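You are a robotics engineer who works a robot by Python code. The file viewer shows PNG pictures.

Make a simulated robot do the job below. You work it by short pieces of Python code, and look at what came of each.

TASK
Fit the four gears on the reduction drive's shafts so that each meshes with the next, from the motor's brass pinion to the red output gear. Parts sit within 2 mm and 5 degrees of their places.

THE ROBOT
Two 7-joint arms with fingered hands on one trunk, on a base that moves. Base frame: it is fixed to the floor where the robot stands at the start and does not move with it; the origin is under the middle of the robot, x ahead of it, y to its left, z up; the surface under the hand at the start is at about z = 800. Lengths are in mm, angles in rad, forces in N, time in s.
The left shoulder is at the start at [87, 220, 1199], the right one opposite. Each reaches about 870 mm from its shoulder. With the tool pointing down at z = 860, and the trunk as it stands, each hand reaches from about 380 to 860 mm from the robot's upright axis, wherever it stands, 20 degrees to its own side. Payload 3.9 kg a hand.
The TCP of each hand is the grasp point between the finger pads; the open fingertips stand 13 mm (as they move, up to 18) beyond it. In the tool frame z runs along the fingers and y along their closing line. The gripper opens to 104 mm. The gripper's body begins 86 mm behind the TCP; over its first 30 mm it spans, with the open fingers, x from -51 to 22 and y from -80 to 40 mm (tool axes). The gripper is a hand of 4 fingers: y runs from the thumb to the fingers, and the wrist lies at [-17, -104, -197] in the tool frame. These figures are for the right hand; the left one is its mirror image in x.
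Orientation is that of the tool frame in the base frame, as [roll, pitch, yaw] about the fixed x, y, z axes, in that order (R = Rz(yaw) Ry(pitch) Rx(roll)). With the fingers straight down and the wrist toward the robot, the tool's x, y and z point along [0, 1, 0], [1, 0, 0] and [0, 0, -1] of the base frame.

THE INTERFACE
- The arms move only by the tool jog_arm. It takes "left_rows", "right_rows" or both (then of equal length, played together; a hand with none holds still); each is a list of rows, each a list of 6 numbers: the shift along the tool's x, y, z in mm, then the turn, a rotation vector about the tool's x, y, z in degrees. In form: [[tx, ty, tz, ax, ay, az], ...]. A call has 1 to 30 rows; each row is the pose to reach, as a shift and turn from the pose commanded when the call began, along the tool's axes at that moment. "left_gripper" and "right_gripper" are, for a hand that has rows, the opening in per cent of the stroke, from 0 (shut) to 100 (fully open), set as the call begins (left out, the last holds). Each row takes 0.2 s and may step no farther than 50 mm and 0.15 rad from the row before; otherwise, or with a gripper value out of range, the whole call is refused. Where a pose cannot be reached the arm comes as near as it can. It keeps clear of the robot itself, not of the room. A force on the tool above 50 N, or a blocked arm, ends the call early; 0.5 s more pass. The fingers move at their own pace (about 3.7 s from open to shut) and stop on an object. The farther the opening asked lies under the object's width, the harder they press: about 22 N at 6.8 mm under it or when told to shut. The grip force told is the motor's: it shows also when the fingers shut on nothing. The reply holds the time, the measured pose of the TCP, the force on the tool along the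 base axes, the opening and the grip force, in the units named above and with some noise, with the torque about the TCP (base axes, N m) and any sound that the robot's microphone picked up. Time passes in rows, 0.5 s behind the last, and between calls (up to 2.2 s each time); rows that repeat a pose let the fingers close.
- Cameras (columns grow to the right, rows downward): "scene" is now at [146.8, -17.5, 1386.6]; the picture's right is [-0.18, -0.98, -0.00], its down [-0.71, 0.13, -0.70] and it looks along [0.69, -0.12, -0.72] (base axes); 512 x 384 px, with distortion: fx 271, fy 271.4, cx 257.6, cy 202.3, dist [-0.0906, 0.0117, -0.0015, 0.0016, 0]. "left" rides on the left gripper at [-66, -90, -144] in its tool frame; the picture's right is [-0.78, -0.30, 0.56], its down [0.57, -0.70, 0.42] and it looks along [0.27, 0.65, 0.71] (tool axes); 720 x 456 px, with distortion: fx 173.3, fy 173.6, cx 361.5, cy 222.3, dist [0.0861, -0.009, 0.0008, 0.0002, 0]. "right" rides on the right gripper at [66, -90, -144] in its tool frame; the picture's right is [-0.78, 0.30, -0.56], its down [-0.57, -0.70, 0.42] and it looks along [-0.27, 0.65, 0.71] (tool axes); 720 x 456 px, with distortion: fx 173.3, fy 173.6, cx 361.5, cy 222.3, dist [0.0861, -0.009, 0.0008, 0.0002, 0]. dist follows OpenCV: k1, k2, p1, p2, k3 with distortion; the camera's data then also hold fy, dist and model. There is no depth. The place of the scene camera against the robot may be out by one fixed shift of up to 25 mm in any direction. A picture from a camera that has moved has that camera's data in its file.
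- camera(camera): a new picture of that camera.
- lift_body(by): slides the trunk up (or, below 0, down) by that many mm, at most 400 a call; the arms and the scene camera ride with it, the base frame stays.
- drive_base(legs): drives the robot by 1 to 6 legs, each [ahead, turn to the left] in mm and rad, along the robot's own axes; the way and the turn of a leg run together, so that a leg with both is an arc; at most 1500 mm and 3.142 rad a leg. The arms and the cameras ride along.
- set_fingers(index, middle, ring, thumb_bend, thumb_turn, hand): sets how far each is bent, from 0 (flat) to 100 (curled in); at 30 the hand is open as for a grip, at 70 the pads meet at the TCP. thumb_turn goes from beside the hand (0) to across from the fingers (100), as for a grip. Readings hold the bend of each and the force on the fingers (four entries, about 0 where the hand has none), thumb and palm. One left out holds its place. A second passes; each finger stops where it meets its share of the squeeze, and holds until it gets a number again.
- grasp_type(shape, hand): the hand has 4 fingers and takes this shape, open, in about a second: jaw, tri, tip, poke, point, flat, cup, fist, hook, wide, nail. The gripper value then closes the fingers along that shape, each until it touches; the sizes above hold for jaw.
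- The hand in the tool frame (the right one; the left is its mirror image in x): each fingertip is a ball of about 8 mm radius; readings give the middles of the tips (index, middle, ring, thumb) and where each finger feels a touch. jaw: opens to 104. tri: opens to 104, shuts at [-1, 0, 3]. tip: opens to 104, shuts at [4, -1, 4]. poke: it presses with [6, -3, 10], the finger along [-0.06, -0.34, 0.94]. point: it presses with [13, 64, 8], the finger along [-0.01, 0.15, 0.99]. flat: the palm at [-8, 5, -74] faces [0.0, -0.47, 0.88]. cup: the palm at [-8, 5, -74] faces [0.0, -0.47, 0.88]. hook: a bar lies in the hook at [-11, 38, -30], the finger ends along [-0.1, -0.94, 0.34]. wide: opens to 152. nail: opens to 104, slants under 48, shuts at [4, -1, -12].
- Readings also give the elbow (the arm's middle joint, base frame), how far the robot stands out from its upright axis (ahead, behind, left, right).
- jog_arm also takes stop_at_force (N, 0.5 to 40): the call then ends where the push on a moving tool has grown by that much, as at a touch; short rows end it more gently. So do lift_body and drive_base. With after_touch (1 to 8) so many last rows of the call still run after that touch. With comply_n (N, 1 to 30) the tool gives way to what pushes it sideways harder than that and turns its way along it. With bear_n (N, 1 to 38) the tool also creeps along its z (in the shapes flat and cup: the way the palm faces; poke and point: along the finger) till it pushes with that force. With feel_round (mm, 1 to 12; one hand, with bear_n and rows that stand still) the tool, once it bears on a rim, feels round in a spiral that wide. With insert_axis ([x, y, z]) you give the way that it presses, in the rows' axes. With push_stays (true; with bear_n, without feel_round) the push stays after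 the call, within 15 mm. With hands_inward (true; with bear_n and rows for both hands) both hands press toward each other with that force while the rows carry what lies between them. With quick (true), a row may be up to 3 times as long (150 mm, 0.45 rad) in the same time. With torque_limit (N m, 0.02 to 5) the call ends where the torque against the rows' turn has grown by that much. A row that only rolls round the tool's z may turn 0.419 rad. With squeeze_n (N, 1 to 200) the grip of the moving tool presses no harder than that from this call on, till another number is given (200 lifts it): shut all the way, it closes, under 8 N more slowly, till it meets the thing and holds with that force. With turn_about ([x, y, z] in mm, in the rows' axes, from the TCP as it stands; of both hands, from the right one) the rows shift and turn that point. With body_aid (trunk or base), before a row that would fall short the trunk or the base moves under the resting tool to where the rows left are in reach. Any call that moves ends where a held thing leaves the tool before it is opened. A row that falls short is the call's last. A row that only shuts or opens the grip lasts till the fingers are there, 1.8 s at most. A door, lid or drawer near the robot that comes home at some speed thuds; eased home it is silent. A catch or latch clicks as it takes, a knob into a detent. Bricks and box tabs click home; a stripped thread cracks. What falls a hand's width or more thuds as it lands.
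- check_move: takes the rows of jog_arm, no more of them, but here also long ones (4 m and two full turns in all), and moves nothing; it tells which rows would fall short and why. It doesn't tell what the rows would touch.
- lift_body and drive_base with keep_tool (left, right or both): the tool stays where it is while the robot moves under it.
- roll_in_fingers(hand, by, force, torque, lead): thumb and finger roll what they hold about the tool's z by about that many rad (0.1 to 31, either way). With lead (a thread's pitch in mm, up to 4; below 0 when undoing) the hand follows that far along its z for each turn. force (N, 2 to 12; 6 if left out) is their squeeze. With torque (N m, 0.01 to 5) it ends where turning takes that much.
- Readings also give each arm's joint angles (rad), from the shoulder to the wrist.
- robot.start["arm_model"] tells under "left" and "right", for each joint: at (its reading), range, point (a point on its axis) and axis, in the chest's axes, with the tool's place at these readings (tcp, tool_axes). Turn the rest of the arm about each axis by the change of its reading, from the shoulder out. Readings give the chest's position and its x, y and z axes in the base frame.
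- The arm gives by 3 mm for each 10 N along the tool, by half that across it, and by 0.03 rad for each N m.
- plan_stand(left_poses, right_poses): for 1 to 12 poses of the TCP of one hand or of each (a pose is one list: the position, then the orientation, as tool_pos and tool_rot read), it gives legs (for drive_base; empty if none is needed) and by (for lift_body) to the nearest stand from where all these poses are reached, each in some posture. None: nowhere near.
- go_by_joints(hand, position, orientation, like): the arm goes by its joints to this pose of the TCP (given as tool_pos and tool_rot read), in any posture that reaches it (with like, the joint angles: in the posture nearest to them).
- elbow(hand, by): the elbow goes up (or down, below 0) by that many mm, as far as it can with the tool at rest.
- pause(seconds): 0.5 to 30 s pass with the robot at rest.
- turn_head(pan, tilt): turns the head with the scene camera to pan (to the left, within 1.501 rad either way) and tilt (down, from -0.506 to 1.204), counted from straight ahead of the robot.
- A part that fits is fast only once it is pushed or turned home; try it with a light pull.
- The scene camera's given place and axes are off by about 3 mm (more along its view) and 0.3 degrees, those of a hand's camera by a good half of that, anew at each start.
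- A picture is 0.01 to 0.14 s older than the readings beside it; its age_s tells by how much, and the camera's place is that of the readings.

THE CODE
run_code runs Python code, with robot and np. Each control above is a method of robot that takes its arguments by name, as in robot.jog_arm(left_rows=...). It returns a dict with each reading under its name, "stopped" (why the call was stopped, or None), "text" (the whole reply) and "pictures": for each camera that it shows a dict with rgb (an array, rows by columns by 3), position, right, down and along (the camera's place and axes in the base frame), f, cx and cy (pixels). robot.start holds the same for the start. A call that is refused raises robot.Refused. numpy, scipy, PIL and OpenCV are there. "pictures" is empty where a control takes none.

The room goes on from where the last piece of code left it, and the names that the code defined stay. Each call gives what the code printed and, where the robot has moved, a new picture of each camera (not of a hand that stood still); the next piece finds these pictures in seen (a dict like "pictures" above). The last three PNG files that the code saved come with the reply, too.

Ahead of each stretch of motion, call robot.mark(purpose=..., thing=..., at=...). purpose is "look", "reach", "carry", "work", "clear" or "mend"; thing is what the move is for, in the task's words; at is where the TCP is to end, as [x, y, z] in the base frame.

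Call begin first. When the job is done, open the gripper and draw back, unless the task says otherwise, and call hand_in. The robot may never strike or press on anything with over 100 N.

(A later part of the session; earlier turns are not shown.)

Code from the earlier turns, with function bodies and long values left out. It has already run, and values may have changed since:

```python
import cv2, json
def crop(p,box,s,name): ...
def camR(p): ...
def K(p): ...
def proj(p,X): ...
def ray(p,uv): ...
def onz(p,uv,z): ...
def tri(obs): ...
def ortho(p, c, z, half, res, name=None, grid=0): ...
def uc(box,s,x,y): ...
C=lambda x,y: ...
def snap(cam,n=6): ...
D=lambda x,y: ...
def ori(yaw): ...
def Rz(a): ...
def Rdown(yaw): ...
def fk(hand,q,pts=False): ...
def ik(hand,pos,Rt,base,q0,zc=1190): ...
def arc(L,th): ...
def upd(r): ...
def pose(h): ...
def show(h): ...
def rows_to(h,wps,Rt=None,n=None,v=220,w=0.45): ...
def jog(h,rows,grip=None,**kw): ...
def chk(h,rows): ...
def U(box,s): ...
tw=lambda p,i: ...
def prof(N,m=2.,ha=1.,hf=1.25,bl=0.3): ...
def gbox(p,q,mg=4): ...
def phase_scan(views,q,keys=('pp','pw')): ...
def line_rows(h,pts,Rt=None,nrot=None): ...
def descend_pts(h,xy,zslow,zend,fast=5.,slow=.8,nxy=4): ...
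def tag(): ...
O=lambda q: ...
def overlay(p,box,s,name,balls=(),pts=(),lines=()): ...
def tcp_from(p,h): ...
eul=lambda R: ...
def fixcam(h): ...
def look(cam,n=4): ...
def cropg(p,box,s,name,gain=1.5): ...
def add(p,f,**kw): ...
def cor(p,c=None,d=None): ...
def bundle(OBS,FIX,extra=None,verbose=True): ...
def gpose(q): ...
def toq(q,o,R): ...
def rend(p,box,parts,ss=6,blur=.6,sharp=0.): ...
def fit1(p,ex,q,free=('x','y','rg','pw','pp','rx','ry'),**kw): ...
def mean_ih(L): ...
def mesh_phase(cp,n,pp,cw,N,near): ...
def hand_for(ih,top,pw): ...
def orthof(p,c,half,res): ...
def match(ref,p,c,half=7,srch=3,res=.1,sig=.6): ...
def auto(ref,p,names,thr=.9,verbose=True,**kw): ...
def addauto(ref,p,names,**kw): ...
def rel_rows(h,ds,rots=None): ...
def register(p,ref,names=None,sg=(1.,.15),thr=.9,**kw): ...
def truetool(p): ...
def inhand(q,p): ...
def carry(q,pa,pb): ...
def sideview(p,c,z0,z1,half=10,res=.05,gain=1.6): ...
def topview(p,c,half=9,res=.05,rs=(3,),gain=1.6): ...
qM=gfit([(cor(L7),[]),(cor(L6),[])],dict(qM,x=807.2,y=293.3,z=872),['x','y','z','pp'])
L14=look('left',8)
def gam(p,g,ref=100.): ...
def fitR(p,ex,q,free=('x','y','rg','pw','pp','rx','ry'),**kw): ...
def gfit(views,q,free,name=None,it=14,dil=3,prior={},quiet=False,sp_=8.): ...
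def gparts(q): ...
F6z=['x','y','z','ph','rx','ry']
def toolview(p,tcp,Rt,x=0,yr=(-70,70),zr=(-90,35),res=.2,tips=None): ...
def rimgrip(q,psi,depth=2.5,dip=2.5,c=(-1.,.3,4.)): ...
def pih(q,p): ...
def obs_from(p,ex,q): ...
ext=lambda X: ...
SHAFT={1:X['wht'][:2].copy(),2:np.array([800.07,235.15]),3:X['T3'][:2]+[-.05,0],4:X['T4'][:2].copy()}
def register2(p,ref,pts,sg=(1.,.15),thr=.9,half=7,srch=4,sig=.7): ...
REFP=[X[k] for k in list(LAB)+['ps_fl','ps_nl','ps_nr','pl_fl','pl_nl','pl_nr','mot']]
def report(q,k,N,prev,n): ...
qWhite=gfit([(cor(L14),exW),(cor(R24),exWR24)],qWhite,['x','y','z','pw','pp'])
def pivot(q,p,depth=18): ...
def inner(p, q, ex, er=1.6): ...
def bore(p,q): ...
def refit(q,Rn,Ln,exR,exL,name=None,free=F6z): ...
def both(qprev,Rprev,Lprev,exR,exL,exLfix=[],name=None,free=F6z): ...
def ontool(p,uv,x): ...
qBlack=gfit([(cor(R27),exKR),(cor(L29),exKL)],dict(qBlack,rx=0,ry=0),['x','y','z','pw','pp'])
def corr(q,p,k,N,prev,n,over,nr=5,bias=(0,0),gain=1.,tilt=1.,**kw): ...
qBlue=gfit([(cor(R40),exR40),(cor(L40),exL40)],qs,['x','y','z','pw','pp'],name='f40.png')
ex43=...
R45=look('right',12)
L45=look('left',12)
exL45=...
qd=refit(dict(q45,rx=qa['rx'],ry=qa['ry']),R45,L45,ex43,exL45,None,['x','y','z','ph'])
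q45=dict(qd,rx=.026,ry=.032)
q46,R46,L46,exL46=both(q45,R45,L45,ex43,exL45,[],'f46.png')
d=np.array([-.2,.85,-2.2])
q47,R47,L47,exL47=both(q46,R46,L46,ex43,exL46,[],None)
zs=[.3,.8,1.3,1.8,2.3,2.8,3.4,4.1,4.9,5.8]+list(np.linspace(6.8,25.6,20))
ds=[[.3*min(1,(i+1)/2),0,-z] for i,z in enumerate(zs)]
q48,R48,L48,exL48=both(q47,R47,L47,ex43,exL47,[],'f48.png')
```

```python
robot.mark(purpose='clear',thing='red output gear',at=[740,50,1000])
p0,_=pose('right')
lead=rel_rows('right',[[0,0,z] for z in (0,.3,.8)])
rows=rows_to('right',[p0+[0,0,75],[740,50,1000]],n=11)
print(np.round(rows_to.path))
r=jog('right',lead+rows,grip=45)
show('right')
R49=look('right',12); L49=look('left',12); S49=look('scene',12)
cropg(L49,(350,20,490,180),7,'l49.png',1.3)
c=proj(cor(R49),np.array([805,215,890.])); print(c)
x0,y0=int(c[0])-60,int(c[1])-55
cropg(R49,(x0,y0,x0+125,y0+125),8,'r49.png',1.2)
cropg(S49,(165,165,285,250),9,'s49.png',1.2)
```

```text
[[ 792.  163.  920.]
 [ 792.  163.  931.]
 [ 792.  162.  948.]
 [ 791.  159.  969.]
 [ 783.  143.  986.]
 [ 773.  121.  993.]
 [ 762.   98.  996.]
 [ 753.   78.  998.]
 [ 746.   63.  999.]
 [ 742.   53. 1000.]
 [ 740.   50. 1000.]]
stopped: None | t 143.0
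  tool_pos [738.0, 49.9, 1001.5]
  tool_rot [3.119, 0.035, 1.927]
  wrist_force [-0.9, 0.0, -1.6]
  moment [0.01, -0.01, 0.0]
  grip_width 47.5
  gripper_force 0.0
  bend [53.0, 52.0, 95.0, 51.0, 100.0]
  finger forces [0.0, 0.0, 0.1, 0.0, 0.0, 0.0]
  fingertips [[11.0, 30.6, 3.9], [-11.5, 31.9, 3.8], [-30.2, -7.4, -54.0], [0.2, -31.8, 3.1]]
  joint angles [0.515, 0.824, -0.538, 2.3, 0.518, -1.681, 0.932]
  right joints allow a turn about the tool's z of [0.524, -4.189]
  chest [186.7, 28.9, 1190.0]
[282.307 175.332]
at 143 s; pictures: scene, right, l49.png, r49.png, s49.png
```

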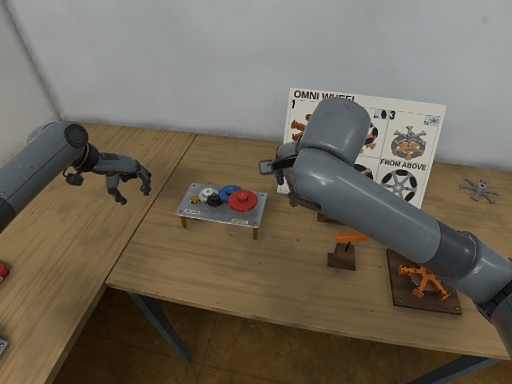

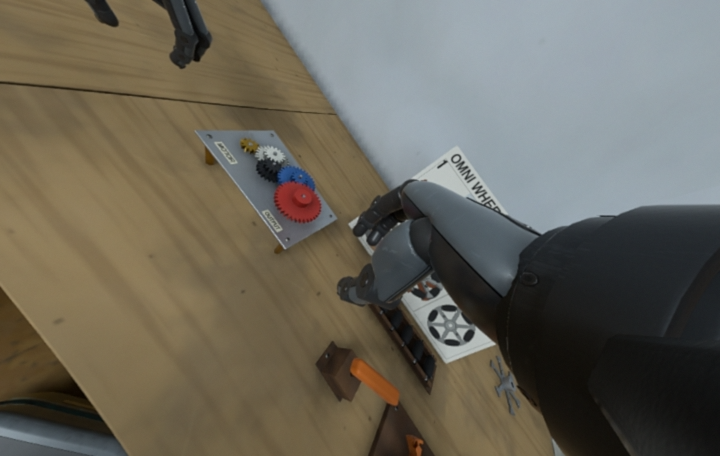

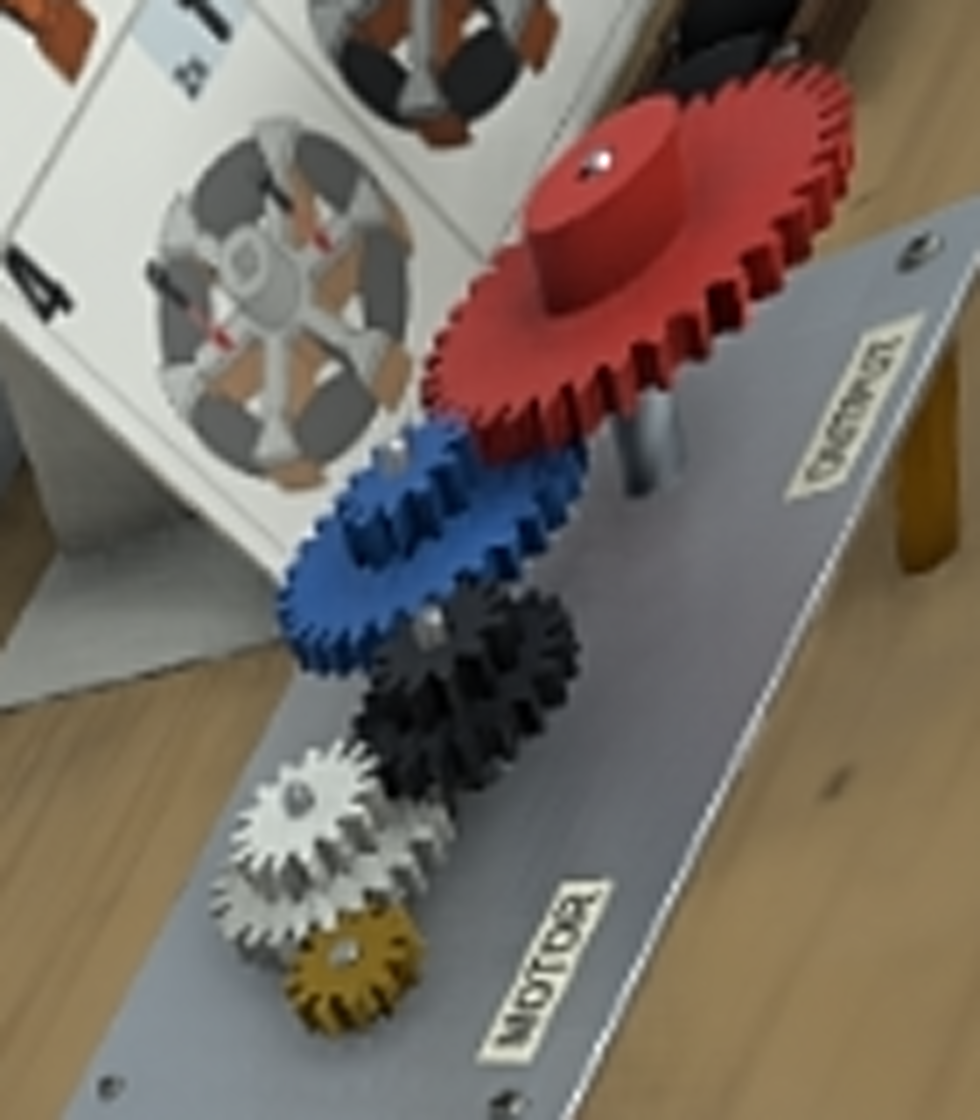

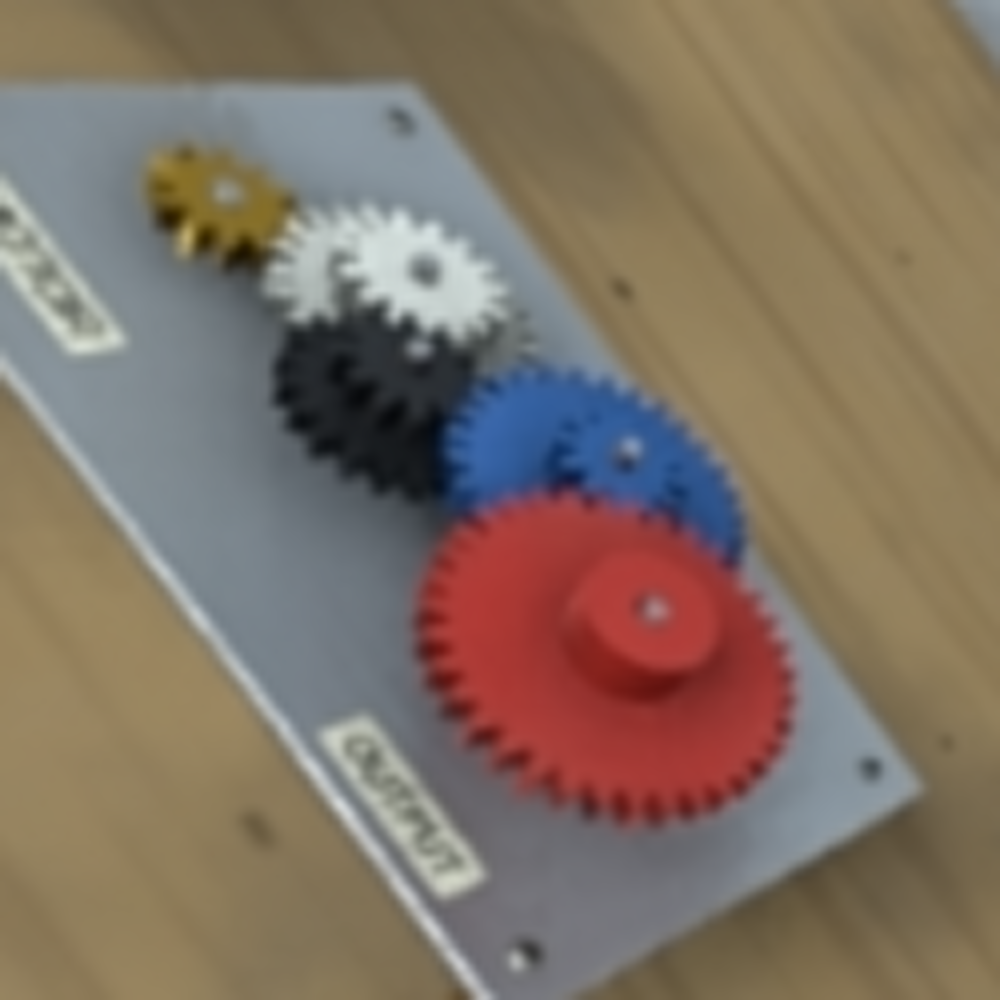

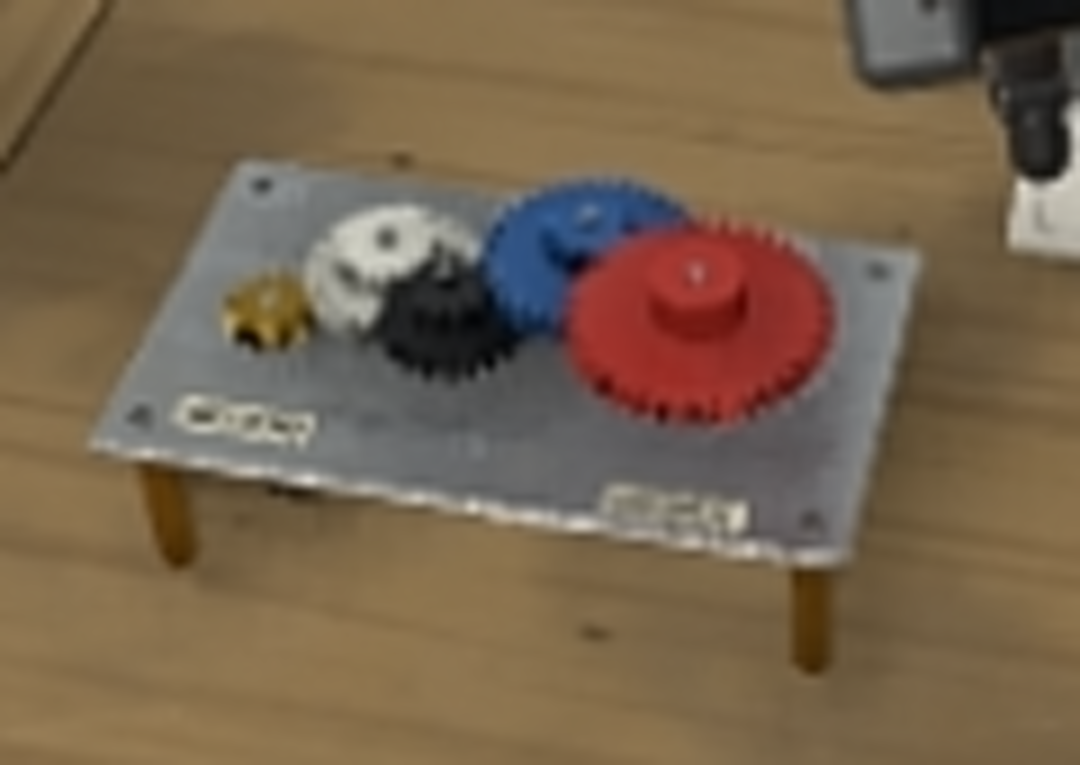

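```python
register2(R49,R48,REFP,srch=6,sg=(2.,.2),thr=.88); register2(L49,L14,REFP,thr=.93)
def hulls(c,q):
    out=[]
    for g in gparts(q)[:2]:
        uv=np.vstack([proj(c,g['o']+np.c_[g['prof'],np.full(len(g['prof']),z)]@g['R'].T) for z in (g['z0'],g['z1'])])
        out.append(cv2.convexHull(uv.astype(np.float32))[:,0])
    return out
G={'white':dict(qWhite),'black':dict(qBlack),'blue':dict(qBlue),'red':dict(q48,rx=0.,ry=0.)}
Fin={}; prev=None
for k,(nm,q) in enumerate(G.items(),1):
    vs=[]
    for p in (R49,L49):
        c=cor(p); ex=[]
        for n2,q2 in list(G.items())+[('m',qM)]:
            if n2!=nm and np.linalg.norm(O(q2)-c['position'])<np.linalg.norm(O(q)-c['position']): ex+=hulls(c,q2)
        vs.append((c,ex))
    f=gfit(vs,q,F6z,dil=1,quiet=True); Fin[nm]=f
    o,R=gpose(f); H=f['hp']+f['hw']; mid=o-H/2*R[:,2]
    ph='' if prev is None else 'phase off %.1f deg'%np.degrees(mesh_phase(SHAFT[k-1],prev['n'],prev['pp'],SHAFT[k],f['N'],f['pw'])-f['pw'])
    print(nm,'off axis %.2f mm'%np.linalg.norm(mid[:2]-SHAFT[k]),'over seat %.2f mm'%(o[2]-H-(865.5+10*(k-1))),'tilt %.1f deg'%np.degrees(np.arccos(R[2,2])),ph,'rms %.1f'%f['rms']); prev=f
show('left')
```

```text
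reg R 10 pts [-1.046  0.624  1.981 -0.139  0.233 -0.125] median px 0.07
reg L 11 pts [ 0.351  0.299 -0.113  0.061 -0.009 -0.007] median px 0.05
white off axis 0.35 mm over seat -0.47 mm tilt 0.8 deg  rms 5.2
black off axis 0.33 mm over seat -0.16 mm tilt 0.3 deg phase off 0.8 deg rms 5.9
blue off axis 0.45 mm over seat -0.24 mm tilt 0.4 deg phase off -0.3 deg rms 4.7
red off axis 0.37 mm over seat -0.15 mm tilt 0.7 deg phase off -0.6 deg rms 3.9
stopped: None | t 143.0
  tool_pos [770.3, 441.5, 898.5]
  tool_rot [-3.136, 0.006, 0.876]
  wrist_force [0.0, 0.4, 0.2]
  moment [-0.01, 0.01, -0.02]
  grip_width 42.1
  gripper_force 0.1
  bend [54.0, 54.0, 95.0, 54.0, 100.0]
  finger forces [0.0, 0.0, 0.0, 0.0, 0.0, 0.0]
  fingertips [[-8.5, 29.3, 4.2], [11.2, 29.3, 4.0], [30.1, -7.4, -54.1], [0.6, -30.0, 3.0]]
  joint angles [0.904, 0.833, -0.733, 1.299, 1.513, -1.11, -0.6]
  right joints allow a turn about the tool's z of [0.524, -4.189]
  chest [186.7, 28.9, 1190.0]
at 143 s; pictures: none, as the robot has not moved
```

Request:
hand_in()

```text
Handed in.
```

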